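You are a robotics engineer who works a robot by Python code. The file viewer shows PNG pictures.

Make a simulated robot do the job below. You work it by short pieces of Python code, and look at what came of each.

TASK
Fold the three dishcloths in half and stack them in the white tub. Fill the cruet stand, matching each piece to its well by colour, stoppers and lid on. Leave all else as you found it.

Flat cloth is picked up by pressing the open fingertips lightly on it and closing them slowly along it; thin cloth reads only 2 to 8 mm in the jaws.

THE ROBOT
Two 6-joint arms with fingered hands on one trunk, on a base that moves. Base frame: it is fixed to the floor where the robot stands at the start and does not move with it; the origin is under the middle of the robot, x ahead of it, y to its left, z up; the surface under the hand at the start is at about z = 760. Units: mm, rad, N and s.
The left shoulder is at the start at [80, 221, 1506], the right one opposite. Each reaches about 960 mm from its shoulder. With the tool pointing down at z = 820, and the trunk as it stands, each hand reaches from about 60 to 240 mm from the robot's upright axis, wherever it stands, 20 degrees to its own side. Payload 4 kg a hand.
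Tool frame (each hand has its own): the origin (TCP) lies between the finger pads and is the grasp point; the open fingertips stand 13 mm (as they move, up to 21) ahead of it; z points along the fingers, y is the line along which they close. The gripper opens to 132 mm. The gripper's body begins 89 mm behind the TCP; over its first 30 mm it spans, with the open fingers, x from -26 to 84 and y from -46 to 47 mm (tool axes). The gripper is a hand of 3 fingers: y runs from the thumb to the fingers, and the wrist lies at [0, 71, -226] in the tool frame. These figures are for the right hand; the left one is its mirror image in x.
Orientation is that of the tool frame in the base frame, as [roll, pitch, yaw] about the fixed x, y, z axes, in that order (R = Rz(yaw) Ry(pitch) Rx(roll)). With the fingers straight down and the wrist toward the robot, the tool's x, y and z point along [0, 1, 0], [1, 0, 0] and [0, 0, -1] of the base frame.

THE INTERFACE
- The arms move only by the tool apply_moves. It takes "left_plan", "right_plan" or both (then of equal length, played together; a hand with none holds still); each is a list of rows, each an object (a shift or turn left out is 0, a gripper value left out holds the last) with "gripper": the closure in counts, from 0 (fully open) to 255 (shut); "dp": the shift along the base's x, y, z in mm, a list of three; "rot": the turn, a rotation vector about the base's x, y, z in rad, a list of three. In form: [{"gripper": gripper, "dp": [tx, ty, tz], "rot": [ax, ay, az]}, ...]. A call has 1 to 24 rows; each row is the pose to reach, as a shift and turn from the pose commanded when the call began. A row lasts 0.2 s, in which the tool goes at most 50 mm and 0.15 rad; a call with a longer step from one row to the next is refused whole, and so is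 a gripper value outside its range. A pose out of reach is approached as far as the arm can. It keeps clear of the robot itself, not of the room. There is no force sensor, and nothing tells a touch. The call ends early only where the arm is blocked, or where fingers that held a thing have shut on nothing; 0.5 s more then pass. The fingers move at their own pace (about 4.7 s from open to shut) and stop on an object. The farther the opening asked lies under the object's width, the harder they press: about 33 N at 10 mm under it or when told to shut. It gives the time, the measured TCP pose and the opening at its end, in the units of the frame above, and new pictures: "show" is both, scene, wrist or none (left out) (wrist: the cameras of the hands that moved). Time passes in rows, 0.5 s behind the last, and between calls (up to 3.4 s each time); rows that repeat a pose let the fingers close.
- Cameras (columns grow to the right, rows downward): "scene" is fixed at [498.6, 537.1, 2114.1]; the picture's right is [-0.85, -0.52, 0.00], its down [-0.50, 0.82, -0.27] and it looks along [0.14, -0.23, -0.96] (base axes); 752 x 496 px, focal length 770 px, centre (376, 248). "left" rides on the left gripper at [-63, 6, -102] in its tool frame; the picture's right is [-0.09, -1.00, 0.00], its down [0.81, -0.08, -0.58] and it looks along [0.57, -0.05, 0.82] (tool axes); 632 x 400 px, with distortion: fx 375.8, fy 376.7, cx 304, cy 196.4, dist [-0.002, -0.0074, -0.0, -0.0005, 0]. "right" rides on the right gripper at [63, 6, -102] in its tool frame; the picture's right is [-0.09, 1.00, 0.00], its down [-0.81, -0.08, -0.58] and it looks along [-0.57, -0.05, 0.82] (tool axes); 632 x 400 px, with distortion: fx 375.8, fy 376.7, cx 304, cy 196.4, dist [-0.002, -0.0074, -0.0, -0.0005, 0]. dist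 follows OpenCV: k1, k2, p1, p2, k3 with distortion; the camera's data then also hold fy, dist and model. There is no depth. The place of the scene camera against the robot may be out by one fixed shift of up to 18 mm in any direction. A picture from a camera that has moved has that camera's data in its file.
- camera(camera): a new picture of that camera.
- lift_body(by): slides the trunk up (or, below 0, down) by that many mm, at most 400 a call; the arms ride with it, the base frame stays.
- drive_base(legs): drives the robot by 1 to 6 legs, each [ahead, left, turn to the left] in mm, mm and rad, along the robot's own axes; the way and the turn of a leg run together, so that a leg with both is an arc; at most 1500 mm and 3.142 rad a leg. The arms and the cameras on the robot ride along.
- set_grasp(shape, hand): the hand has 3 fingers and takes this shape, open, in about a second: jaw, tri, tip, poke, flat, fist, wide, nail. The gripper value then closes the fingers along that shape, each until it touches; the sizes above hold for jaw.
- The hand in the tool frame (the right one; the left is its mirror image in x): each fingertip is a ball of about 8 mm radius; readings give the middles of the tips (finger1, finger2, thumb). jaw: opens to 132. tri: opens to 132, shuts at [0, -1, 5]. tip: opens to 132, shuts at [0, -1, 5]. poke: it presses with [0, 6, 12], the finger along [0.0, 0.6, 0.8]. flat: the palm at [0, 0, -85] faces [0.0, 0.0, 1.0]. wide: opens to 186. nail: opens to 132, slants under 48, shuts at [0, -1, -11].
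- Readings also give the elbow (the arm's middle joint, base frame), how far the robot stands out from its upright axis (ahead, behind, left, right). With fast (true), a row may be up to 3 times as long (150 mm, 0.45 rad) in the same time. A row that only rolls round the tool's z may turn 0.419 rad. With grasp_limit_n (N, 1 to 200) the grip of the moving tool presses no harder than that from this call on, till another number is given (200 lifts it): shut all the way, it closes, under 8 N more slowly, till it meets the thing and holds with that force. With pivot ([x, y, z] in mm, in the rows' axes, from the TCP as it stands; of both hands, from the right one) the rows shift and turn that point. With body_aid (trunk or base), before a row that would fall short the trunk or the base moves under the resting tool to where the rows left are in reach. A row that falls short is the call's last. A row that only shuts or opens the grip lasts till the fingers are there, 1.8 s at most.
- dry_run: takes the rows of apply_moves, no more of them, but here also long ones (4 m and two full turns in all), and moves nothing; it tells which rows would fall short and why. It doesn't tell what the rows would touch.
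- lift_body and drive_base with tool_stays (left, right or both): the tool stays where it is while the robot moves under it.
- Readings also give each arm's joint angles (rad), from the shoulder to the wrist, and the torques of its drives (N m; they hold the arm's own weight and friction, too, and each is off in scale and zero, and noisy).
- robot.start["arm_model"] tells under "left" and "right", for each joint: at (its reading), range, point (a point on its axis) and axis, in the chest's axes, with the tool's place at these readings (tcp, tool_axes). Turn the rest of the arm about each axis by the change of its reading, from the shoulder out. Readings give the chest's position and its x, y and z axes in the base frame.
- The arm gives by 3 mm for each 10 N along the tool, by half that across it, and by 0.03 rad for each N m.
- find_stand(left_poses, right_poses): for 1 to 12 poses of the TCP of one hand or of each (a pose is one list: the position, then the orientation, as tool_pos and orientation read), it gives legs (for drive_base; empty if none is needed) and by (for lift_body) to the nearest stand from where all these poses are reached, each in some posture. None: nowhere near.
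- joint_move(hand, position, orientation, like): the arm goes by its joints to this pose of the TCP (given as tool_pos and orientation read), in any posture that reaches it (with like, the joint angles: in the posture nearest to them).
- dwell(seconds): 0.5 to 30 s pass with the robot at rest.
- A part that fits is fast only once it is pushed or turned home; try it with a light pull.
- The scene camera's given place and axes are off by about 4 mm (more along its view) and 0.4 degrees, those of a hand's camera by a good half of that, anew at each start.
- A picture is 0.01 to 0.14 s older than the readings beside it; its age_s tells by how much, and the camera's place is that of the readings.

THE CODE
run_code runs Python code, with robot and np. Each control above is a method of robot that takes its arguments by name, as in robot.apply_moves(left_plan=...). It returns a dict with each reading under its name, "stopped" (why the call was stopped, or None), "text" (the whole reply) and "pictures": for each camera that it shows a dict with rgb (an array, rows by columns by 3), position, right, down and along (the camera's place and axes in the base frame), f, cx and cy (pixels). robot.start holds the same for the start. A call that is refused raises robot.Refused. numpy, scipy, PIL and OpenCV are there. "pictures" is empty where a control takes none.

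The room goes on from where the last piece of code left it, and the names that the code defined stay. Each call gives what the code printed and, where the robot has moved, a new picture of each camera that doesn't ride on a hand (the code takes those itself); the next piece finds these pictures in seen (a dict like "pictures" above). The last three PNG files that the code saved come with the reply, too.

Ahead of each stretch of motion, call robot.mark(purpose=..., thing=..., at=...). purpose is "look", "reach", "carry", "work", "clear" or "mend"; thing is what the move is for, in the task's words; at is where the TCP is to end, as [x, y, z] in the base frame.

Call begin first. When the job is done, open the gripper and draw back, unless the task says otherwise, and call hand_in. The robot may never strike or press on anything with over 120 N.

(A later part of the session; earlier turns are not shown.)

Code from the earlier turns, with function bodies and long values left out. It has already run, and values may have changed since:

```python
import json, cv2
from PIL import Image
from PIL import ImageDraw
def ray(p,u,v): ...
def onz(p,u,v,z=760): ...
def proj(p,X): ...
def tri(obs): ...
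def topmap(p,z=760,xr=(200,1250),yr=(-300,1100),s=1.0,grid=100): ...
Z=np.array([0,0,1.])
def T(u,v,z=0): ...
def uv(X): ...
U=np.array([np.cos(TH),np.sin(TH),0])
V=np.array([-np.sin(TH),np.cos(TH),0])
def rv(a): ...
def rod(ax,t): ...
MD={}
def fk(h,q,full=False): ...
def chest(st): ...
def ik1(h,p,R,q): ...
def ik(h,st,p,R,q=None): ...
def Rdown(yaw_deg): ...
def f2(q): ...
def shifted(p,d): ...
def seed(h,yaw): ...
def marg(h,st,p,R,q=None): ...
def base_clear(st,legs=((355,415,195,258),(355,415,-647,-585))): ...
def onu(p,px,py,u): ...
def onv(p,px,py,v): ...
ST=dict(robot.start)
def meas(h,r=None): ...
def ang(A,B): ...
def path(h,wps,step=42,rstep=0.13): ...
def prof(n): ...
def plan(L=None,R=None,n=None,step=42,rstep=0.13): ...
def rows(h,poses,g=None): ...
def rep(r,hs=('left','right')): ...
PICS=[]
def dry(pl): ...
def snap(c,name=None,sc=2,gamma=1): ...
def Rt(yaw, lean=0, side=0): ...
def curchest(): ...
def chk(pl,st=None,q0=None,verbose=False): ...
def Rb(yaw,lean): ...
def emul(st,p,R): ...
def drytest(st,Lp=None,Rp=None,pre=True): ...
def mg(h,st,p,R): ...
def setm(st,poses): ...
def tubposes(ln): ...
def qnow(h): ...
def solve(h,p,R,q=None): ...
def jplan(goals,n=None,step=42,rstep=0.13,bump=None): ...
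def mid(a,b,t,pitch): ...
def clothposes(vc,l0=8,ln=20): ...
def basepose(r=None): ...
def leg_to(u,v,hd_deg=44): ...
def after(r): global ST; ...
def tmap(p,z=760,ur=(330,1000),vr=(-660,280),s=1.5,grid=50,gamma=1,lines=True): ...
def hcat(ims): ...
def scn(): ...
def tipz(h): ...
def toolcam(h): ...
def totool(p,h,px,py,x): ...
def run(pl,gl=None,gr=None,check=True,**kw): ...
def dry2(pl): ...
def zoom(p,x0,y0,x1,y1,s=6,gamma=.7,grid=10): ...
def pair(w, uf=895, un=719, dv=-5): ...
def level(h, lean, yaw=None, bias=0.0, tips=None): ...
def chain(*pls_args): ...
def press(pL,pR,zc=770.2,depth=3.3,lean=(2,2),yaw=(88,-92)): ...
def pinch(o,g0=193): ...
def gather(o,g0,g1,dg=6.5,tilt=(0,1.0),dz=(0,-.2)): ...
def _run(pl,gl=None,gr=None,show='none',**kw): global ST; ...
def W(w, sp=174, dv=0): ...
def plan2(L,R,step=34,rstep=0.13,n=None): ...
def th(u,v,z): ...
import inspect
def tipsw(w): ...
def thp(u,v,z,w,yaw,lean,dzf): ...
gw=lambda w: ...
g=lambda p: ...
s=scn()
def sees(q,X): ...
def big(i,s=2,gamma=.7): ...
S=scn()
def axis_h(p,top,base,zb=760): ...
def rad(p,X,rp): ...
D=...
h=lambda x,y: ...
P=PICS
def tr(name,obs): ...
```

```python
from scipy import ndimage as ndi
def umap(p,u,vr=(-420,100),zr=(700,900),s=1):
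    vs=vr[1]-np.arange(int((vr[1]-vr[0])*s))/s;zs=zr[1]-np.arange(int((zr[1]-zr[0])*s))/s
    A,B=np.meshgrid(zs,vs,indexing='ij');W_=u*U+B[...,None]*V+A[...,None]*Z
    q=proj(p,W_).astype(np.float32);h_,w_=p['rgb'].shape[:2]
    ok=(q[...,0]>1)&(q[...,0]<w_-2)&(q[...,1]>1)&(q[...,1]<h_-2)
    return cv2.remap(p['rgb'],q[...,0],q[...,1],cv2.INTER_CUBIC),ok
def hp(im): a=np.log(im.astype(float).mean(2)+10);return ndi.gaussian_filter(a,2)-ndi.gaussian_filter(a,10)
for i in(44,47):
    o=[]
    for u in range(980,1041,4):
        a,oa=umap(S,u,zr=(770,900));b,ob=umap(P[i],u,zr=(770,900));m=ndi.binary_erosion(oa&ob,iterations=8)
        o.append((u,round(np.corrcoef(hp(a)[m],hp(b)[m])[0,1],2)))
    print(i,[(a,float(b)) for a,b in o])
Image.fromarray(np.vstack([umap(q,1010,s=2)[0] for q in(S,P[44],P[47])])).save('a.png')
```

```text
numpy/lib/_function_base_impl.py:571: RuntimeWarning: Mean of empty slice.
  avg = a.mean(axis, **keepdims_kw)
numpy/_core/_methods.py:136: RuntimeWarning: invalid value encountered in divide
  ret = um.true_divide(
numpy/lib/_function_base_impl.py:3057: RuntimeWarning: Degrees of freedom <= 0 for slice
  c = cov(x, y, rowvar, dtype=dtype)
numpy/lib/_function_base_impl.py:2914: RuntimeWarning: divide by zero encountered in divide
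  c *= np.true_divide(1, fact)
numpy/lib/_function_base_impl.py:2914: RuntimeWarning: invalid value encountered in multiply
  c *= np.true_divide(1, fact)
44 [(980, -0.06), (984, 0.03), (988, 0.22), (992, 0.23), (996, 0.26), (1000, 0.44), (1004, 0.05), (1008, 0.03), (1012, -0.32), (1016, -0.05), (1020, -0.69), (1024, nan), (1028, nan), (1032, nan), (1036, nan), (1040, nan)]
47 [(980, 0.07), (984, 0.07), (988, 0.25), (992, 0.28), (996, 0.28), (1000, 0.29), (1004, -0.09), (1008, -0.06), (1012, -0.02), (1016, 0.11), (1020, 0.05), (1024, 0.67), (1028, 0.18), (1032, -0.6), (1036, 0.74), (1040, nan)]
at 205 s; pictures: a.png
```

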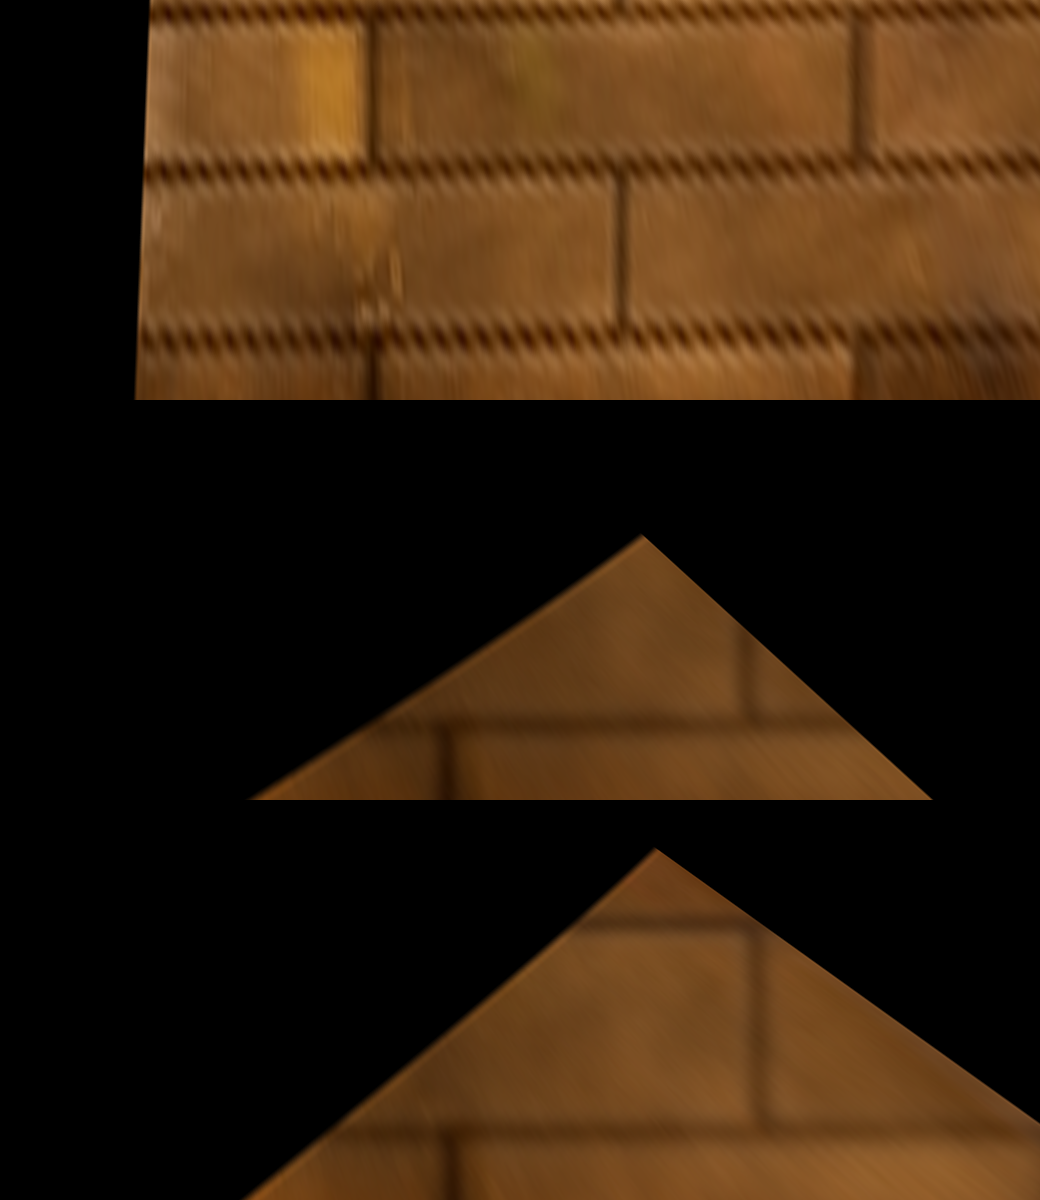

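```python
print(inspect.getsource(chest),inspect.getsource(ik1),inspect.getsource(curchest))
def mg2(h,st,p,R):
    c,Rc=chest(st);pl_=Rc.T@(p-c);Rl=Rc.T@R
    m=MD[h];w=pl_+Rl@np.array([0,70.7,-225.6]);sh=m['pt'][1];s=1 if h=='left' else -1
    yaw=s*np.arctan2(w[1]-sh[1],w[0]-sh[0])
    q,e=ik1(h,pl_,Rl,[yaw,0.3,1.4,-0.68,-1.5,-1.5-0.5*yaw])
    if e>3e-3: return -1,q
    mm=np.minimum(q-m['lo'],m['hi']-q);mm[2]=min(q[2]-0.25,m['hi'][2]-q[2])
    return mm.min(),q
```

```text
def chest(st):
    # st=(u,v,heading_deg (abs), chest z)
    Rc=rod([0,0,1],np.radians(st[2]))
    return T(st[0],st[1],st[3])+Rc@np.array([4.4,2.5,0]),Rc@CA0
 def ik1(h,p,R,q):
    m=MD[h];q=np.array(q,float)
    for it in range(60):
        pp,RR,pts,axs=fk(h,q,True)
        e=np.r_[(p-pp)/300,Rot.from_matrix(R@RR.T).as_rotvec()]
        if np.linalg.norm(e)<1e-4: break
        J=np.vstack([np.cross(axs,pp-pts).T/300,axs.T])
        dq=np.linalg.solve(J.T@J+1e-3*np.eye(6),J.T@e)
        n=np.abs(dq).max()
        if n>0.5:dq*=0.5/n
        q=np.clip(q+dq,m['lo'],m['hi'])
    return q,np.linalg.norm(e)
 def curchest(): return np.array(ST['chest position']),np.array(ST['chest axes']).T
at 205 s; pictures: none, as the robot has not moved
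```

```python
RL=lambda l=6,y=-90,s=0:Rt(y,l,s);RR_=lambda l=6,y=90,s=0:Rt(y,l,s)
poses=[('left',T(851,-141,826),RL()),('left',T(709,-266,836),RL()),('left',T(709,-266,900),RL()),('left',T(729,-102,812),RL()),('left',T(810,-343,820),RL()),('left',T(933,-82,788),RL()),('left',T(931,-182,788),RL()),('left',T(929,-310,788),RL()),('left',T(789,-252,920),RL()),('left',T(831,-435,870),RL()),
('right',T(715,-595,850),RR_()),('right',T(789,-252,860),RR_()),('right',T(789,-252,940),RR_()),('right',T(815,-557,817),RR_()),('right',T(724,-330,826),RR_()),('right',T(898,-587,808),RR_()),('right',T(756,-461,817),RR_()),('right',T(934,-516,817),RR_()),('right',T(741,-399,826),RR_()),('right',T(936,-380,842),RR_()),('right',T(831,-435,850),RR_())]
for st in [(280,-310,44,1412),(320,-310,44,1412),(320,-310,44,1380),(350,-310,44,1412),(350,-310,44,1380),(380,-310,44,1412)]:
    print(st,[round(float(mg2(h,st,p,R)[0]),2) for h,p,R in poses])
for h,p,R in poses: print(h,np.round(uv(p)),f2(mg2(h,(350,-310,44,1412),p,R)[1]))
print(ST['stands out'])
zoom(S,520,150,752,496,s=4,gamma=.5).save('a.png')
```

```text
(280, -310, 44, 1412) [0.29, -1.0, -1.0, 0.28, 0.12, 0.57, 0.48, -1.0, -1.0, 0.09, 0.33, -1.0, -1.0, 0.38, -1.0, 0.51, 0.19, 0.47, 0.08, 0.35, 0.17]
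(320, -310, 44, 1412) [0.25, -1.0, -1.0, 0.26, 0.05, 0.5, 0.41, 0.35, -1.0, -1.0, 0.34, -1.0, -1.0, 0.35, -1.0, 0.47, 0.16, 0.41, 0.04, 0.25, 0.12]
(320, -310, 44, 1380) [0.18, -1.0, -1.0, 0.19, -1.0, 0.42, 0.33, 0.29, -1.0, -1.0, 0.27, -1.0, -1.0, 0.28, -1.0, 0.4, 0.09, 0.33, -1.0, 0.18, 0.06]
(350, -310, 44, 1412) [0.22, -1.0, -1.0, 0.25, 0.0, 0.46, 0.36, 0.31, -1.0, -1.0, 0.35, -1.0, -1.0, 0.34, -1.0, 0.45, 0.14, 0.37, 0.0, 0.2, 0.09]
(350, -310, 44, 1380) [0.15, -1.0, -1.0, 0.18, -1.0, 0.39, 0.28, 0.22, -1.0, -1.0, 0.28, -1.0, -1.0, 0.27, -1.0, 0.38, 0.07, 0.3, -1.0, 0.12, 0.02]
(380, -310, 44, 1412) [0.2, -1.0, -1.0, 0.24, -1.0, 0.43, 0.31, 0.24, -1.0, -1.0, 0.36, -1.0, -1.0, 0.33, -1.0, 0.43, 0.12, 0.34, -1.0, 0.15, 0.06]
left [ 851. -141.  826.] [-0.30 0.09 1.61 -0.71 -1.79 -1.36]
left [ 709. -266.  836.] [-0.77 -0.07 1.82 -0.65 -2.01 -1.01]
left [ 709. -266.  900.] [-0.79 -0.03 1.99 -0.75 -2.01 -1.16]
left [ 729. -102.  812.] [-0.29 -0.25 1.92 -0.71 -1.76 -1.34]
left [ 810. -343.  820.] [-0.74 0.27 1.36 -0.62 -2.00 -0.95]
left [933. -82. 788.] [-0.13 0.29 1.24 -0.70 -1.55 -1.38]
left [ 931. -182.  788.] [-0.33 0.36 1.15 -0.69 -1.65 -1.21]
left [ 929. -310.  788.] [-0.55 0.55 0.84 -0.64 -1.69 -0.96]
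left [ 789. -252.  920.] [-0.61 0.12 1.87 -0.78 -2.01 -1.33]
left [ 831. -435.  870.] [-0.84 0.52 1.14 -0.60 -2.01 -0.88]
right [ 715. -595.  850.] [-0.02 -0.32 2.09 -0.70 -1.66 -1.61]
right [ 789. -252.  860.] [-0.81 0.28 1.47 -0.64 -2.01 -0.97]
right [ 789. -252.  940.] [-0.82 0.33 1.66 -0.75 -2.01 -1.15]
right [ 815. -557.  817.] [-0.12 -0.05 1.74 -0.71 -1.67 -1.49]
right [ 724. -330.  826.] [-0.79 0.00 1.72 -0.63 -2.01 -0.97]
right [ 898. -587.  808.] [-0.03 0.17 1.46 -0.70 -1.56 -1.52]
right [ 756. -461.  817.] [-0.44 -0.13 1.83 -0.70 -1.87 -1.25]
right [ 934. -516.  817.] [-0.18 0.29 1.32 -0.71 -1.64 -1.40]
right [ 741. -399.  826.] [-0.61 -0.08 1.81 -0.68 -2.00 -1.12]
right [ 936. -380.  842.] [-0.43 0.42 1.21 -0.69 -1.81 -1.21]
right [ 831. -435.  850.] [-0.42 0.09 1.69 -0.72 -1.92 -1.32]
[730.0, 290.0, 340.0, 320.0]
at 205 s; pictures: a.png
```

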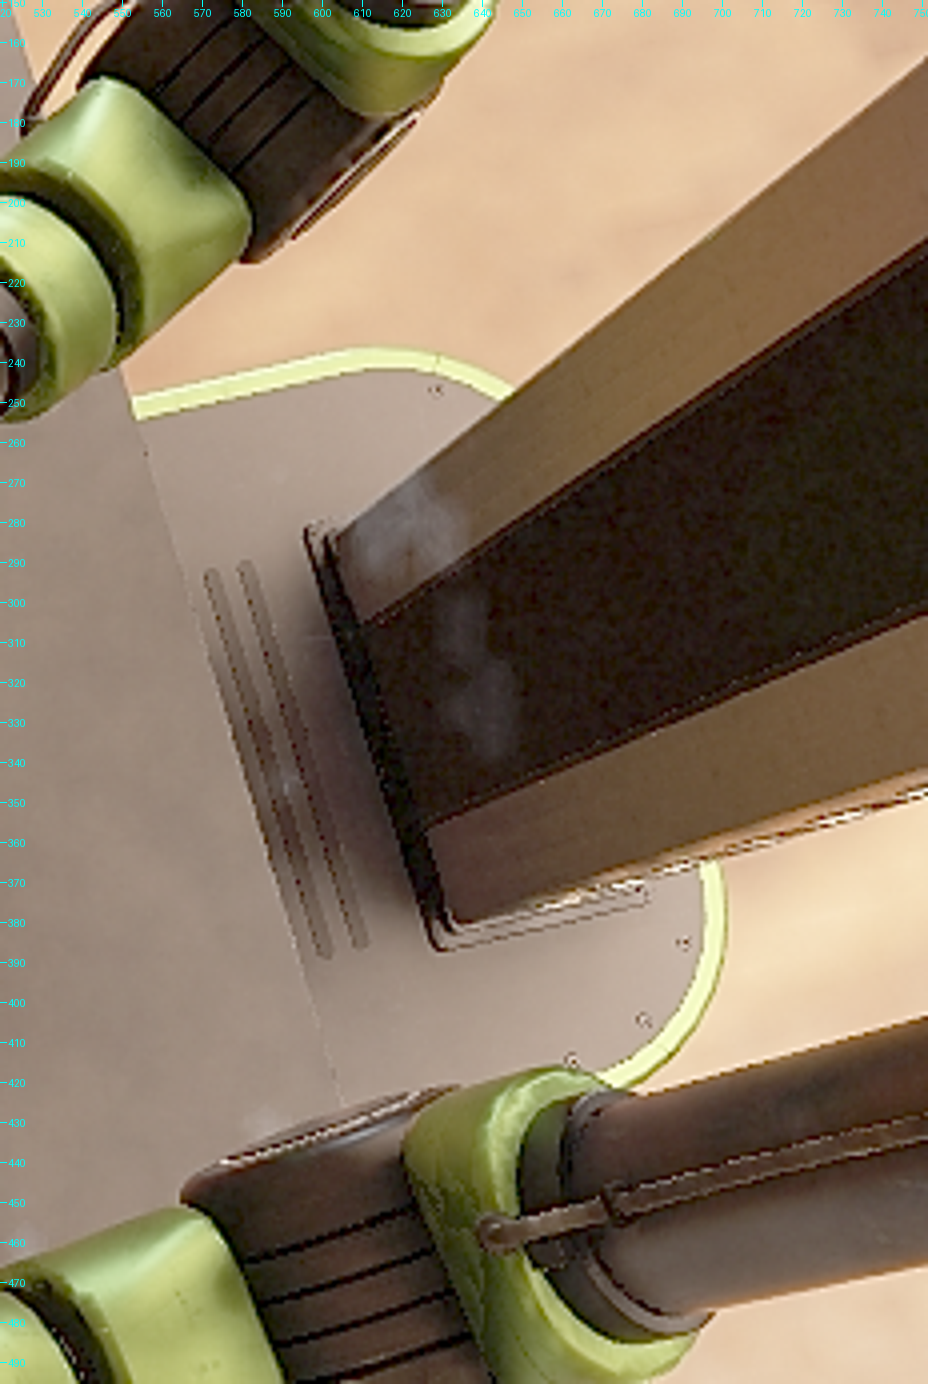

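```python
from scipy.optimize import least_squares
def cpts(c,th): return T(c[0],c[1],c[2])+c[3]*(np.cos(th)[:,None]*U+np.sin(th)[:,None]*V)
def samp(im,q): return np.stack([ndi.map_coordinates(im[...,k],[q[...,1],q[...,0]],order=1,mode='nearest') for k in range(im.shape[2])],-1)
def edges(p,c,th,win,sig=.7,chan=None,mask=None):
    im=ndi.gaussian_filter((p['rgb']/255.)**.7,(sig,sig,0))
    if chan is not None: im=(im@np.array(chan,float))[...,None]
    q=proj(p,cpts(c,th));t=proj(p,cpts(c,th+1e-3))-q;n=np.c_[t[:,1],-t[:,0]];n/=np.linalg.norm(n,axis=1)[:,None]
    n*=np.sign(((q-proj(p,T(*c[:3])))*n).sum(1))[:,None]
    ss=np.arange(-win,win+.01,.1);Q=q[:,None]+ss[None,:,None]*n[:,None]
    d=samp(im,Q+.5*n[:,None])-samp(im,Q-.5*n[:,None]);G=np.linalg.norm(d,axis=2) if chan is None else -d[...,0]
    k=G.argmax(1);g_=G.max(1);E=Q[np.arange(len(th)),k];H,W_=im.shape[:2]
    ok=(k>0)&(k<len(ss)-1)&(g_>.3*np.median(g_))&(E[:,0]>2)&(E[:,0]<W_-3)&(E[:,1]>2)&(E[:,1]<H-3)
    if mask is not None: ok&=~mask[np.clip(E[:,1].astype(int),0,H-1),np.clip(E[:,0].astype(int),0,W_-1)]
    return E[ok],n[ok],th[ok]
def cfit(obs,c,free='uvr',wins=(2.5,1.5,1.2),chan=None):
    # obs: list of picture or (picture,(deg0,deg1)[,mask]); angle 0=+u, 90=+v
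    c=np.array(c,float);ix=['uvzr'.index(a) for a in free];obs=[o if isinstance(o,tuple) else (o,(0,360)) for o in obs]
    for w in wins:
        Es=[edges(o[0],c,np.radians(np.arange(o[1][0],o[1][1],4.)),w,chan=chan,mask=o[2] if len(o)>2 else None) for o in obs]
        def res(x):
            cc=c.copy();cc[ix]=x;return np.concatenate([((proj(o[0],cpts(cc,th))-E)*n).sum(1) for o,(E,n,th) in zip(obs,Es)])
        f=least_squares(res,c[ix],loss='cauchy',f_scale=.3);c[ix]=f.x
    return c,round(float(np.median(np.abs(f.fun))),2),len(f.fun)
def draw(p,cs,box=None,s=4,gamma=.6,pts=()):
    if box is None:
        q=np.vstack([proj(p,cpts(c,np.linspace(0,6.3,30))) for c in cs]);H,W_=p['rgb'].shape[:2]
        box=(int(max(q[:,0].min()-15,0)),int(max(q[:,1].min()-15,0)),int(min(q[:,0].max()+15,W_)),int(min(q[:,1].max()+15,H)))
    I=zoom(p,*box,s=s,gamma=gamma,grid=20);D_=ImageDraw.Draw(I)
    for c in cs:
        for x,y in (proj(p,cpts(c,np.linspace(0,2*np.pi,48,endpoint=False)))-box[:2]+.5)*s: D_.ellipse([x-1,y-1,x+1,y+1],fill=(0,255,255))
    for X in pts:
        x,y=(proj(p,X)-box[:2]+.5)*s;D_.ellipse([x-3,y-3,x+3,y+3],outline=(255,0,255))
    return I
Ss=[S]+[robot.camera(camera='scene') and scn() for _ in range(3)]
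SA={**S,'rgb':np.mean([q['rgb'] for q in Ss],0).astype(np.uint8)}
WL={}
for k,(q,ri,ro) in dict(stec=((306.6,186.1),7.3,10.1),acet=((268.4,208.2),12.8,15.6),chil=((321.8,216.5),11.7,14.4),gran=((290.2,253.7),16.5,19.6),pepe=((338.5,250.5),9.8,13.4),sale=((354.7,283.7),9.8,13),olio=((312.3,300.7),15,18)).items():
    X=onz(SA,*q,801);a=cfit([SA],[*uv(X),rad(SA,X,ro)],wins=(1.2,1,1));b=cfit([SA],[*a[0][:3],rad(SA,X,ri)],wins=(1.2,1,1));WL[k]=(a[0],b[0]);print(k,np.round(a[0],1),a[1:],np.round(b[0],1),b[1:])
PC={}
for k,c in dict(olio=(715,-595,862,16),pepe=(815,-557,825,17),stec=(898,-587,820,11.3),chil=(934,-516,825,19.3),acet=(936,-380,852,14.7),sale=(851.3,-141.2,834.5,15.3),lid=(933.9,-82.1,776.5,30),gst=(931,-182.4,794.6,16.5),mst=(929.3,-309.8,795.6,14.5)).items():
    a=cfit([SA],c,wins=(1.5,1,1));PC[k]=a[0];print(k,np.round(a[0],1),a[1:])
draw(SA,[c for w in WL.values() for c in w]+list(PC.values()),box=(180,80,400,330),s=6).save('a.png')
```

```text
stec [ 755.7 -461.5  801.    18.7] (0.13, 89) [ 755.8 -461.3  801.    12.7] (0.19, 90)
acet [ 831.1 -435.2  801.    28.4] (0.19, 90) [ 831.  -435.1  801.    22.3] (0.2, 88)
chil [ 740.8 -398.7  801.    26.5] (0.11, 88) [ 740.7 -398.5  801.    20.7] (0.15, 90)
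gran [ 809.4 -343.6  801.    34.1] (0.19, 89) [ 809.4 -343.3  801.    28.9] (0.1, 83)
pepe [ 724.7 -330.   801.    24.3] (0.19, 90) [ 724.6 -329.8  801.    18.2] (0.1, 88)
sale [ 709.4 -264.9  801.    22.3] (0.1, 90) [ 709.5 -264.9  801.    17.3] (0.19, 90)
olio [ 787.9 -251.6  801.    31.5] (0.12, 85) [ 787.8 -251.4  801.    25.7] (0.18, 89)
olio [ 716.8 -593.4  862.    14.5] (0.22, 66)
pepe [ 814.2 -556.5  825.    17. ] (0.2, 89)
stec [ 898.1 -586.1  820.    11.7] (0.21, 76)
chil [ 933.9 -515.2  825.    19.2] (0.12, 90)
acet [ 936.2 -380.2  852.    14.7] (0.12, 85)
sale [ 850.3 -141.5  834.5   14.9] (0.18, 80)
lid [933.5 -81.6 776.5  28.9] (0.18, 90)
gst [ 930.8 -182.5  794.6   15.8] (0.19, 82)
mst [ 929.1 -310.1  795.6   13.6] (0.15, 90)
at 205 s; pictures: a.png
```

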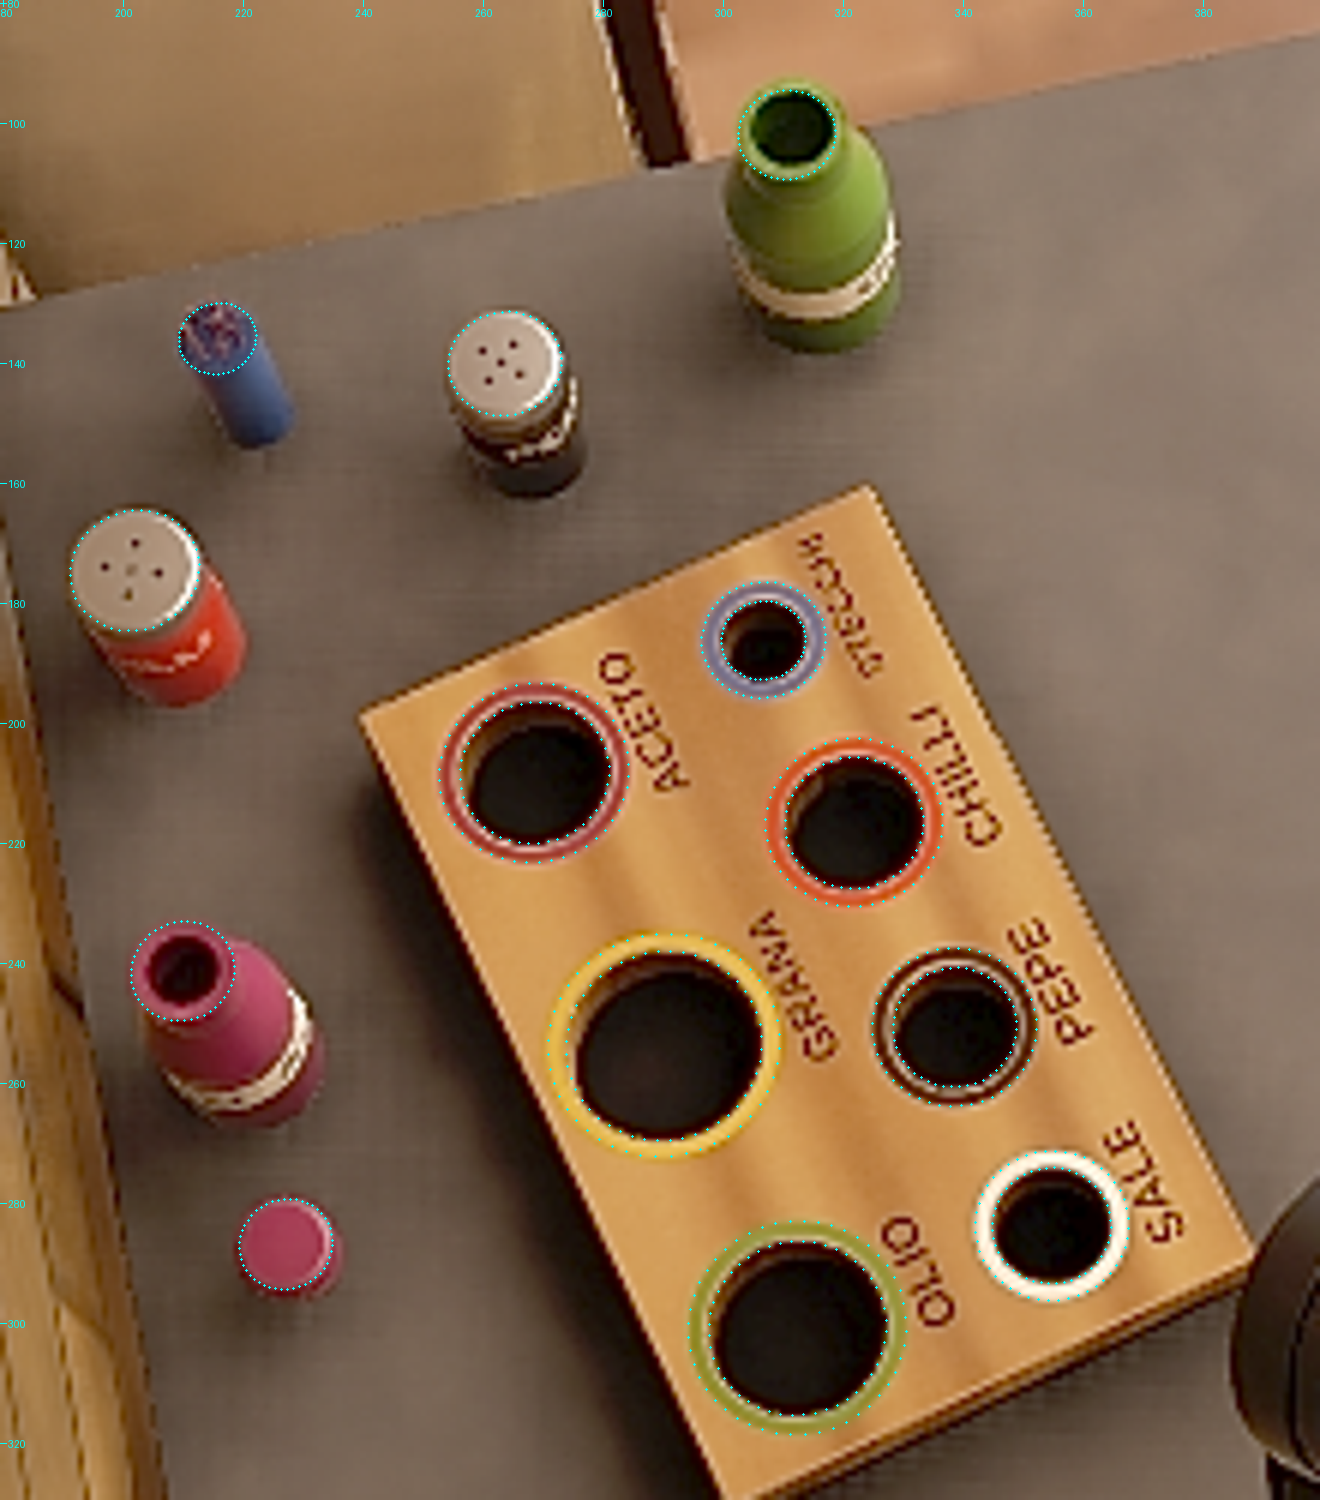

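```python
Rz=lambda d:rod([0,0,1],np.radians(d))
def OR(h,d=0,lean=0): return Rz(d)@Rt(-90 if h=='left' else 90,lean,0)
ST1=(320,-310,44,1465)
poses=[('left',(851,-141,826),0,0),('left',(851,-141,900),0,0),('left',(709,-266,836),-45,0),('left',(709,-266,900),-45,0),('left',(729,-102,812),0,0),('left',(729,-102,880),0,0),('left',(810,-343,820),-40,0),('left',(810,-343,900),-40,0),('left',(933,-82,788),0,6),('left',(931,-182,788),0,6),('left',(929,-310,788),0,6),('left',(789,-252,920),-35,6),('left',(831,-435,900),-45,6),
('right',(715,-595,850),0,0),('right',(789,-252,860),45,0),('right',(789,-252,940),45,0),('right',(815,-557,817),0,0),('right',(724,-330,826),45,0),('right',(724,-330,900),45,0),('right',(898,-587,808),0,0),('right',(756,-461,817),20,0),('right',(934,-516,817),0,6),('right',(741,-399,826),35,6),('right',(936,-380,842),0,6),('right',(831,-435,850),15,6),('right',(831,-435,930),15,6)]
for st in [(300,-310,44,1465),ST1,(320,-310,44,1500),(350,-310,44,1500)]:
    print(st,[round(float(mg2(h,st,T(*p),OR(h,d,l))[0]),2) for h,p,d,l in poses])
for h,p,d,l in poses: print(h,p,d,f2(mg2(h,ST1,T(*p),OR(h,d,l))[1]))
```

```text
(300, -310, 44, 1465) [0.34, 0.17, 0.48, 0.33, 0.32, 0.16, 0.54, 0.35, 0.45, 0.24, -1.0, 0.37, 0.48, 0.37, 0.45, 0.27, 0.42, 0.49, 0.32, 0.57, 0.44, 0.58, 0.57, 0.43, 0.42, 0.25]
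(320, -310, 44, 1465) [0.32, 0.14, 0.45, 0.31, 0.31, 0.15, 0.51, 0.32, 0.6, 0.45, -1.0, 0.34, 0.44, 0.37, 0.42, 0.24, 0.4, 0.46, 0.3, 0.54, 0.43, 0.54, 0.55, 0.4, 0.4, 0.23]
(320, -310, 44, 1500) [0.41, 0.22, 0.53, 0.39, 0.39, 0.23, 0.6, 0.4, 0.34, -1.0, -1.0, 0.42, 0.52, 0.45, 0.5, 0.32, 0.49, 0.54, 0.38, 0.62, 0.51, 0.54, 0.63, 0.36, 0.48, 0.3]
(350, -310, 44, 1500) [0.37, 0.19, 0.49, 0.35, 0.37, 0.22, 0.55, 0.35, 0.58, 0.42, -1.0, 0.39, 0.47, 0.45, 0.45, 0.27, 0.47, 0.5, 0.34, 0.6, 0.48, 0.59, 0.6, 0.43, 0.45, 0.27]
left (851, -141, 826) 0 [-0.27 0.25 1.26 -0.67 -1.69 -1.33]
left (851, -141, 900) 0 [-0.27 0.23 1.50 -0.70 -1.86 -1.47]
left (709, -266, 836) -45 [-0.72 -0.10 1.70 -0.70 -1.55 -1.64]
left (709, -266, 900) -45 [-0.72 -0.10 1.89 -0.70 -1.70 -1.76]
left (729, -102, 812) 0 [-0.25 -0.10 1.64 -0.68 -1.70 -1.36]
left (729, -102, 880) 0 [-0.25 -0.11 1.84 -0.71 -1.85 -1.48]
left (810, -343, 820) -40 [-0.70 0.28 1.20 -0.70 -1.50 -1.51]
left (810, -343, 900) -40 [-0.70 0.26 1.46 -0.70 -1.69 -1.66]
left (933, -82, 788) 0 [-0.12 0.44 0.85 -0.72 -1.36 -1.23]
left (931, -182, 788) 0 [-0.31 0.53 0.70 -0.70 -1.43 -1.05]
left (929, -310, 788) 0 [-0.52 0.83 0.17 -0.64 -1.36 -0.75]
left (789, -252, 920) -35 [-0.56 0.03 1.81 -0.70 -1.66 -1.71]
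left (831, -435, 900) -45 [-0.81 0.40 1.25 -0.70 -1.56 -1.54]
right (715, -595, 850) 0 [-0.02 -0.18 1.82 -0.70 -1.64 -1.60]
right (789, -252, 860) 45 [-0.77 0.25 1.36 -0.70 -1.59 -1.61]
right (789, -252, 940) 45 [-0.77 0.26 1.58 -0.71 -1.76 -1.76]
right (815, -557, 817) 0 [-0.11 0.11 1.42 -0.69 -1.60 -1.46]
right (724, -330, 826) 45 [-0.74 -0.02 1.59 -0.70 -1.54 -1.60]
right (724, -330, 900) 45 [-0.74 -0.02 1.81 -0.71 -1.71 -1.74]
right (898, -587, 808) 0 [-0.03 0.36 1.05 -0.70 -1.46 -1.44]
right (756, -461, 817) 20 [-0.39 -0.05 1.60 -0.70 -1.58 -1.52]
right (934, -516, 817) 0 [-0.17 0.42 0.98 -0.71 -1.47 -1.26]
right (741, -399, 826) 35 [-0.56 -0.13 1.70 -0.70 -1.46 -1.54]
right (936, -380, 842) 0 [-0.41 0.55 0.84 -0.67 -1.61 -1.07]
right (831, -435, 850) 15 [-0.39 0.11 1.51 -0.71 -1.61 -1.44]
right (831, -435, 930) 15 [-0.39 0.12 1.73 -0.72 -1.78 -1.59]
at 205 s; pictures: none, as the robot has not moved
```

```python
ST1=(340,-302,44,1450)
print([round(float(mg2(h,ST1,T(*p),OR(h,d,l))[0]),2) for h,p,d,l in poses])
robot.mark(purpose='reach',thing='white salt shaker and black pepper shaker',at=list(T(851,-141,900)))
after(robot.lift_body(by=38))
qL=mg2('left',ST1,T(846,-141,905),OR('left',0,4))[1];qR=mg2('right',ST1,T(812,-557,905),OR('right',0,2))[1]
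print(f2(qL),f2(qR),f2(qnow('left')),f2(qnow('right')))
mL=(qL+qnow('left'))/2;mL[1]-=.15;mL[2]+=0.0;mL[4]=-1.72;mR=(qR+qnow('right'))/2;mR[4]=-1.6
pl=jplan({'left':[mL,qL],'right':[mR,qR]},step=46,rstep=.145)
for h in pl:
    print(h);print(np.array([np.r_[uv(p),np.degrees(np.arccos(-R[2,2]))] for p,R in pl[h]]).round()[::2].tolist())
dry2(pl)
```

```text
[0.25, 0.08, 0.38, 0.24, 0.25, 0.1, 0.43, 0.25, 0.56, 0.47, 0.11, 0.28, 0.38, 0.36, 0.36, 0.19, 0.37, 0.41, 0.25, 0.49, 0.39, 0.48, 0.51, 0.31, 0.36, 0.19]
t 205.9 stopped None chest [ 172.  -131.2 1448.4]
  left uvz [864.3  79.7 981.9] err [0. 0. 0.] 0.000 w 31.8 q [0.12 0.43 1.45 0.73 -1.57 1.43] tau [-0.30 21.04 5.85 0.33 0.27 -0.10]
  right uvz [699.  -30.4 982.6] err [0. 0. 0.] 0.000 w 30.3 q [-0.50 0.20 1.77 0.63 -1.29 2.03] tau [1.89 14.72 5.88 0.18 0.49 -0.10]
  base [ 169.5 -131.2 1448.4] hd 43.99 [211.9, 24.6, 0.772]
[-0.31 0.14 1.68 -0.73 -1.90 -1.45] [-0.09 0.02 1.82 -0.72 -1.81 -1.65] [0.12 0.43 1.45 0.73 -1.57 1.43] [-0.50 0.20 1.77 0.63 -1.29 2.03]
left
[[860.0, 80.0, 972.0, 24.0], [841.0, 78.0, 939.0, 28.0], [822.0, 74.0, 912.0, 32.0], [804.0, 68.0, 891.0, 35.0], [787.0, 59.0, 876.0, 38.0], [774.0, 50.0, 868.0, 39.0], [765.0, 40.0, 867.0, 39.0], [761.0, 29.0, 872.0, 38.0], [753.0, 20.0, 876.0, 36.0], [741.0, 14.0, 879.0, 31.0], [726.0, 12.0, 883.0, 25.0], [707.0, 15.0, 888.0, 18.0], [686.0, 22.0, 897.0, 9.0], [674.0, 28.0, 904.0, 4.0]]
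right
[[707.0, -41.0, 980.0, 20.0], [735.0, -78.0, 976.0, 29.0], [758.0, -112.0, 977.0, 38.0], [776.0, -142.0, 980.0, 46.0], [789.0, -166.0, 982.0, 53.0], [796.0, -187.0, 982.0, 57.0], [797.0, -206.0, 978.0, 58.0], [791.0, -225.0, 969.0, 56.0], [778.0, -245.0, 955.0, 51.0], [759.0, -270.0, 939.0, 44.0], [732.0, -298.0, 923.0, 34.0], [700.0, -331.0, 911.0, 22.0], [662.0, -368.0, 904.0, 9.0], [640.0, -388.0, 903.0, 2.0]]
27 right hand would fall short: row 24 (row 24: joint 5 at its end (1 is at the shoulder); short by 9.0 mm and 5.917 rad; another posture of the arm reaches the last pose; with body_aid the robot looks for a place from which the rows are in reach)
at 206 s; pictures: scene
```

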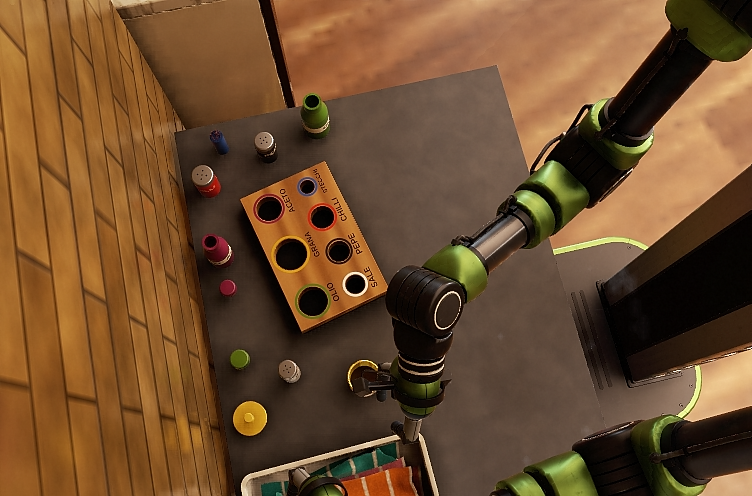

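```python
mL=(qL+qnow('left'))/2;mL[1]-=.14;mL[2]+=0.1;mL[4]=-1.70
mR=(qR+qnow('right'))/2;mR[4]=-1.72
pl=jplan({'left':[mL,qL],'right':[mR,qR]},step=46,rstep=.145)
for h_ in pl:
    a=np.array([uv(p) for p,R in pl[h_]]);print(h_,len(a),a.min(0).round(),a.max(0).round())
ok=dry2({k:v[:-5] for k,v in pl.items()})
assert ok
run(pl,gl=gw(52),gr=gw(55),check=False)
print(leg_to(340,-302))
r=robot.drive_base(legs=[leg_to(340,-302)]);after(r);print(r['stopped'])
pL=snap('left');pR=snap('right');hcat([g(pL),g(pR)]).save('m.png')
```

```text
left 26 [674.   9. 900.] [862.  80. 976.]
right 26 [ 640. -388.  903.] [774. -42. 979.]
21 every row is in reach
t 213.5 stopped None chest [ 171.8 -132.4 1448. ]
  left uvz [674.5  28.3 904.8] err [0.5 0.5 0.9] 0.008 w 51.8 q [-0.31 0.14 1.69 -0.73 -1.92 -1.46] tau [-0.66 13.36 5.11 -0.42 0.12 -0.07]
  right uvz [ 640.6 -387.8  903.9] err [0.6 0.4 0.5] 0.007 w 54.0 q [-0.09 0.02 1.83 -0.72 -1.82 -1.66] tau [1.45 10.66 5.45 -0.43 0.14 -0.07]
[170.6881649913648, -169.54908868806808, 0.00022520502963563338]
t 219.6 stopped stopped in leg 1: the robot was blocked (the scanner: something stands in the base's way); the commanded pose is now the measured one chest [ 325.9 -285.8 1448. ]
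  left uvz [ 828.7 -125.5  904.8] err [0. 0. 0.] 0.000 w 51.8 q [-0.31 0.14 1.69 -0.73 -1.92 -1.46] tau [-0.95 13.73 5.28 -0.47 0.05 -0.03]
  right uvz [ 794.7 -541.2  904. ] err [0. 0. 0.] 0.000 w 54.0 q [-0.09 0.02 1.83 -0.72 -1.82 -1.66] tau [1.32 9.87 5.57 -0.46 0.13 -0.10]
  base [ 323.4 -285.8 1448. ] hd 43.98 [432.2, 20.2, 0.77]
stopped in leg 1: the robot was blocked (the scanner: something stands in the base's way); the commanded pose is now the measured one
at 220 s; pictures: scene, m.png
```

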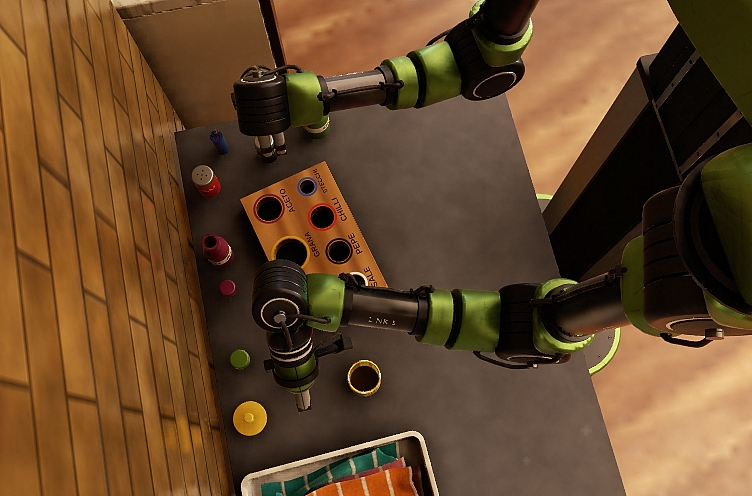

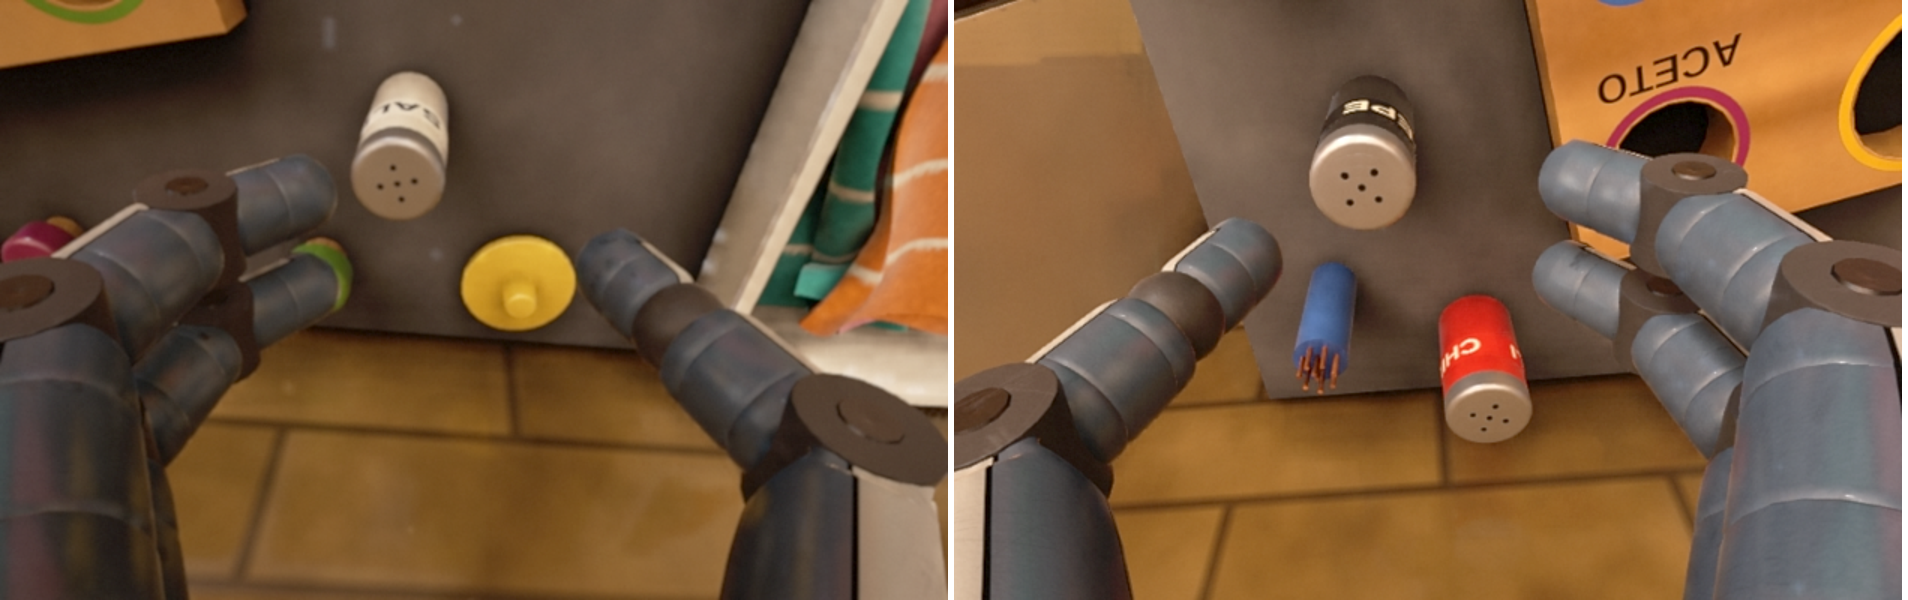

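```python
S2=scn()
kt=dict(z=812,ur=(630,1000),vr=(-40,130),s=2,grid=20,gamma=.7)
hcat([tmap(s,**kt),tmap([q for q in PICS if q.get('cam') not in('left','right')][0] if any(q.get('cam') not in('left','right') for q in PICS) else s,**kt),tmap(S2,**kt)]).save('a.png')
hcat([zoom(pL,200,30,400,240,s=4),zoom(pR,200,30,400,310,s=3)]).save('b.png')
print(setm,[round(float(mg2(h,(323,-286,44,1448),T(*p),OR(h,d,l))[0]),2) for h,p,d,l in poses])
```

```text
<function setm at 0x7fc64dfd5760> [0.25, 0.08, 0.38, 0.24, 0.22, 0.07, 0.45, 0.27, 0.57, 0.5, -1.0, 0.28, 0.4, 0.38, 0.39, 0.21, 0.4, 0.45, 0.29, 0.53, 0.43, 0.52, 0.55, 0.35, 0.39, 0.22]
at 220 s; pictures: a.png, b.png
```

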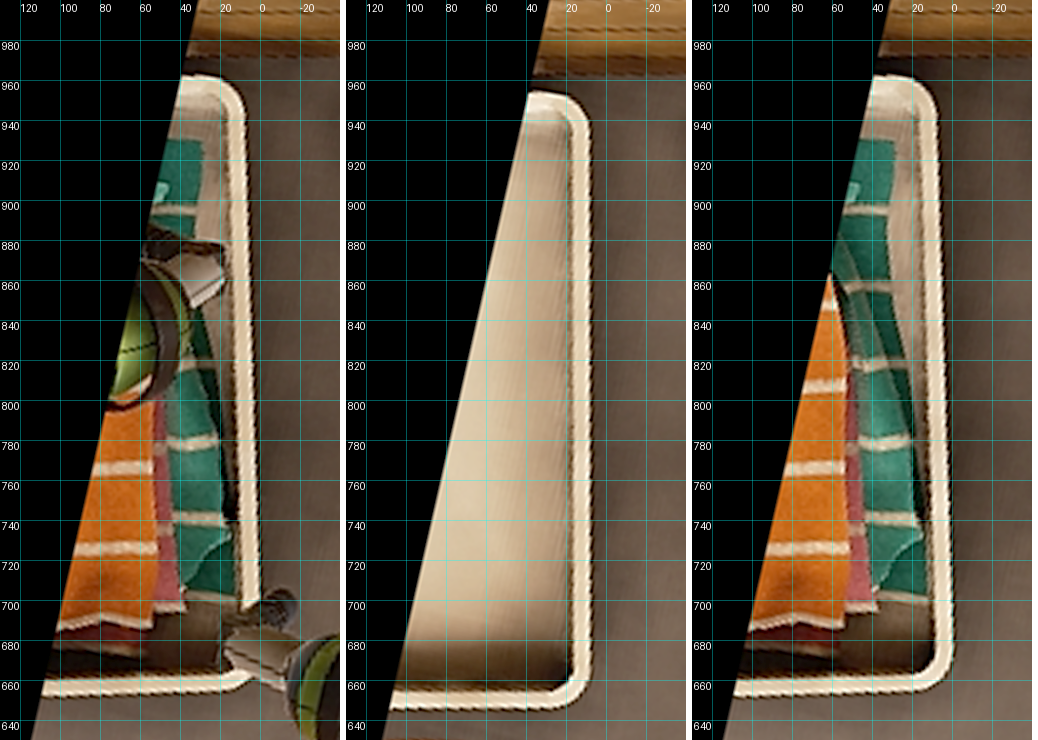

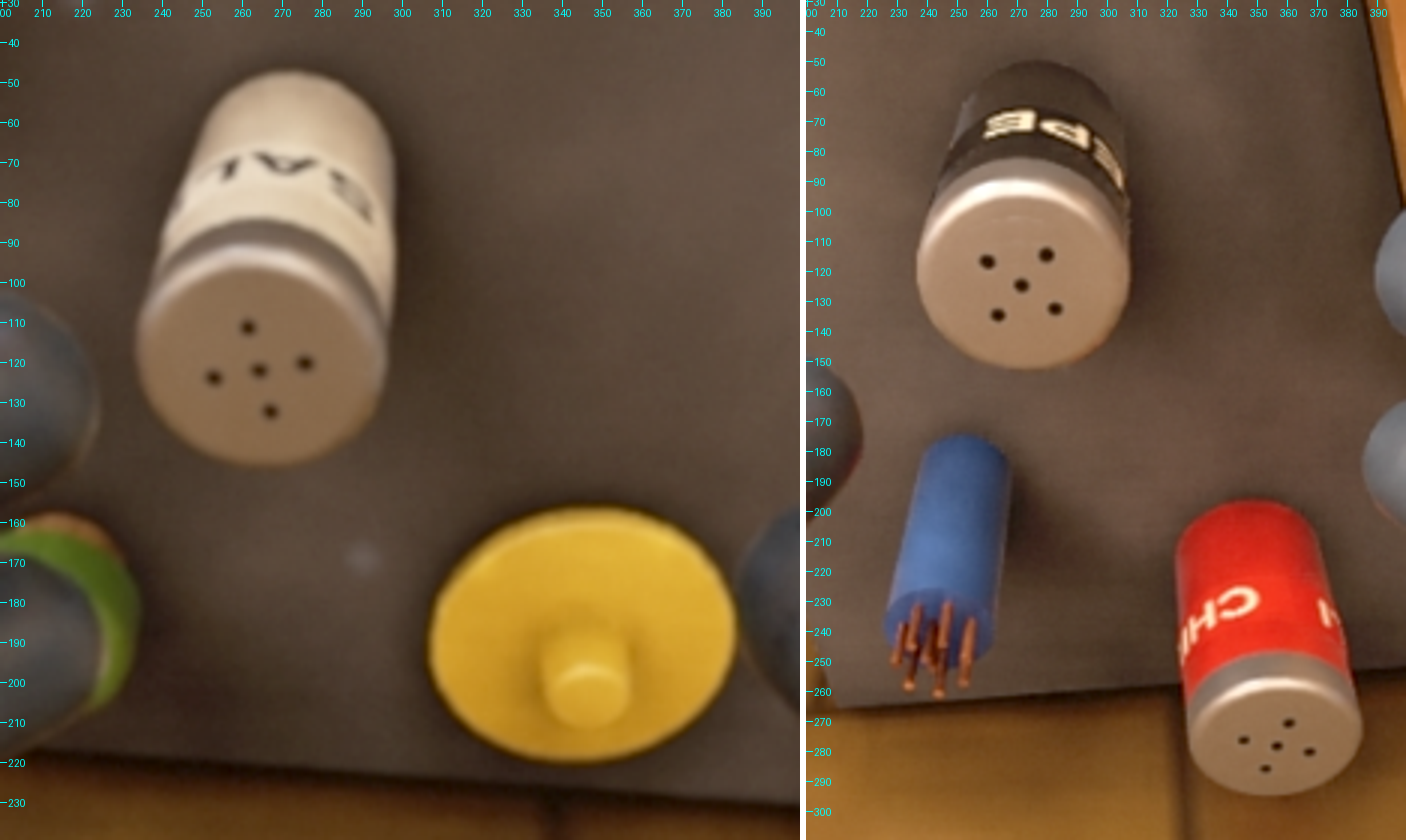

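```python
def spot(p,x,y,r=3):
    im=p['rgb'].astype(float).mean(2);x0,y0=int(round(x)),int(round(y));a=im[y0-r:y0+r+1,x0-r:x0+r+1];w_=np.clip(np.median(a)-a-3,0,None)**1.5
    yy,xx=np.mgrid[y0-r:y0+r+1,x0-r:x0+r+1];return (xx*w_).sum()/w_.sum(),(yy*w_).sum()/w_.sum()
print(spot(pL,264.5,122,4),spot(pR,271.3,124.6,4),spot(pR,356.4,278.2))
tr('sale S+new',[(SA,(286.7,368.7)),(pL,spot(pL,264.5,122,4))])
tr('sale old+new',[(P[47],spot(P[47],449.7,191.3,2)),(P[44],spot(P[44],495.7,185.7,2)),(pL,spot(pL,264.5,122,4))])
print(uv(onz(pL,*spot(pL,264.5,122,4),834.5)))
tr('knob',[(SA,(248.3,417)),(pL,(346.5,202.5))]);print(uv(onz(pL,346.5,202.5,792.3)))
tr('pepe',[(SA,(263.1,139.9)),(pR,spot(pR,271.3,124.6,4))])
tr('chil',[(SA,(201.4,174.5)),(pR,spot(pR,356.4,278.2))])
tr('stec',[(SA,(215.8,136)),(pR,(243.5,239))])
for nm,p_,c,arc in(('sale',pL,(851,-141,760,15.5),(110,250)),('pepe',pR,(815,-557,760,17),(110,250)),('chil',pR,(934,-516,760,19.5),(110,250)),('stec',pR,(898,-587,760,11.5),(110,250))):
    a=cfit([(p_,arc)],c,wins=(4,2,1.5));print(nm,'base',np.round(a[0],1),a[1:])
a=cfit([(pR,(110,250))],(831,-435,801,28.4),wins=(4,2,1.5));print('aceto ring',np.round(a[0],1),a[1:])
a=cfit([pL],(933.5,-82,776.5,29),wins=(4,2,1.5));print('lid',np.round(a[0],1),a[1:])
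a=cfit([pL,SA],(933.5,-82,776.5,29),free='uvzr',wins=(4,2,1.5));print('lid',np.round(a[0],1),a[1:])
```

```text
(np.float64(264.39605114917566), np.float64(122.1770651954708)) (np.float64(271.41376263287617), np.float64(124.69594874100913)) (np.float64(356.5634268800802), np.float64(278.2466120923427))
sale S+new [ 851.7 -142.7  828.7] [0.9, 0.9]
sale old+new [ 850.5 -143.5  831.6] [0.1, 0.2, 0.1]
[ 848.8 -143.2  834.5]
knob [934.  -83.  787.1] [0.6, 0.6]
[930.1 -84.7 792.3]
pepe [ 815.8 -560.   819.5] [0.5, 0.5]
chil [ 935.4 -516.1  826.5] [1.2, 1.2]
stec [ 899.2 -590.3  815.8] [2.2, 2.2]
sale base [ 852.  -143.7  760.    16.2] (0.1, 35)
pepe base [ 808.1 -555.4  760.    12.9] (0.18, 17)
chil base [ 934.  -517.4  760.    20.2] (0.12, 35)
stec base [ 896.9 -591.1  760.    12. ] (0.14, 35)
aceto ring [ 838.7 -438.7  801.    35.3] (0.89, 16)
lid [932.  -84.1 776.5  29.1] (0.2, 72)
lid [934.2 -83.4 773.4  29.5] (0.42, 162)
at 220 s; pictures: none, as the robot has not moved
```

```python
a=cfit([(pR,(115,245))],(815,-560,760,17.3),wins=(3,2,1.5),chan=(-1,-1,-1));print(np.round(a[0],1),a[1:])
def topz(p,q,B):
    o,d=ray(p,*q);Bx=T(B[0],B[1],760);t=((Bx-o)[:2]@d[:2])/(d[:2]@d[:2]);return np.round(uv(o+t*d),1)
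print('pepe',topz(pR,spot(pR,271.3,124.6,4),a[0]),'chil',topz(pR,spot(pR,356.4,278.2),(934,-517.4)),'sale',topz(pL,spot(pL,264.5,122,4),(852,-143.7)),'stec',topz(pR,(243.5,239),(896.9,-591.1)))
hcat([draw(pR,[a[0],(*a[0][:2],820,17.3),(934,-517.4,760,20.2),(934,-517.4,828,20),(896.9,-591.1,760,12),(896.9,-591.1,818,12)],s=4),draw(pL,[(852,-143.7,760,16.2),(852,-143.7,829,16)],s=6)]).save('a.png')
```

```text
[ 814.1 -560.2  760.    14.4] (0.23, 15)
pepe [ 814.2 -559.8  823.5] chil [ 934.  -517.2  828.6] sale [ 852.  -143.6  828.5] stec [ 896.8 -591.3  819.8]
at 220 s; pictures: a.png
```

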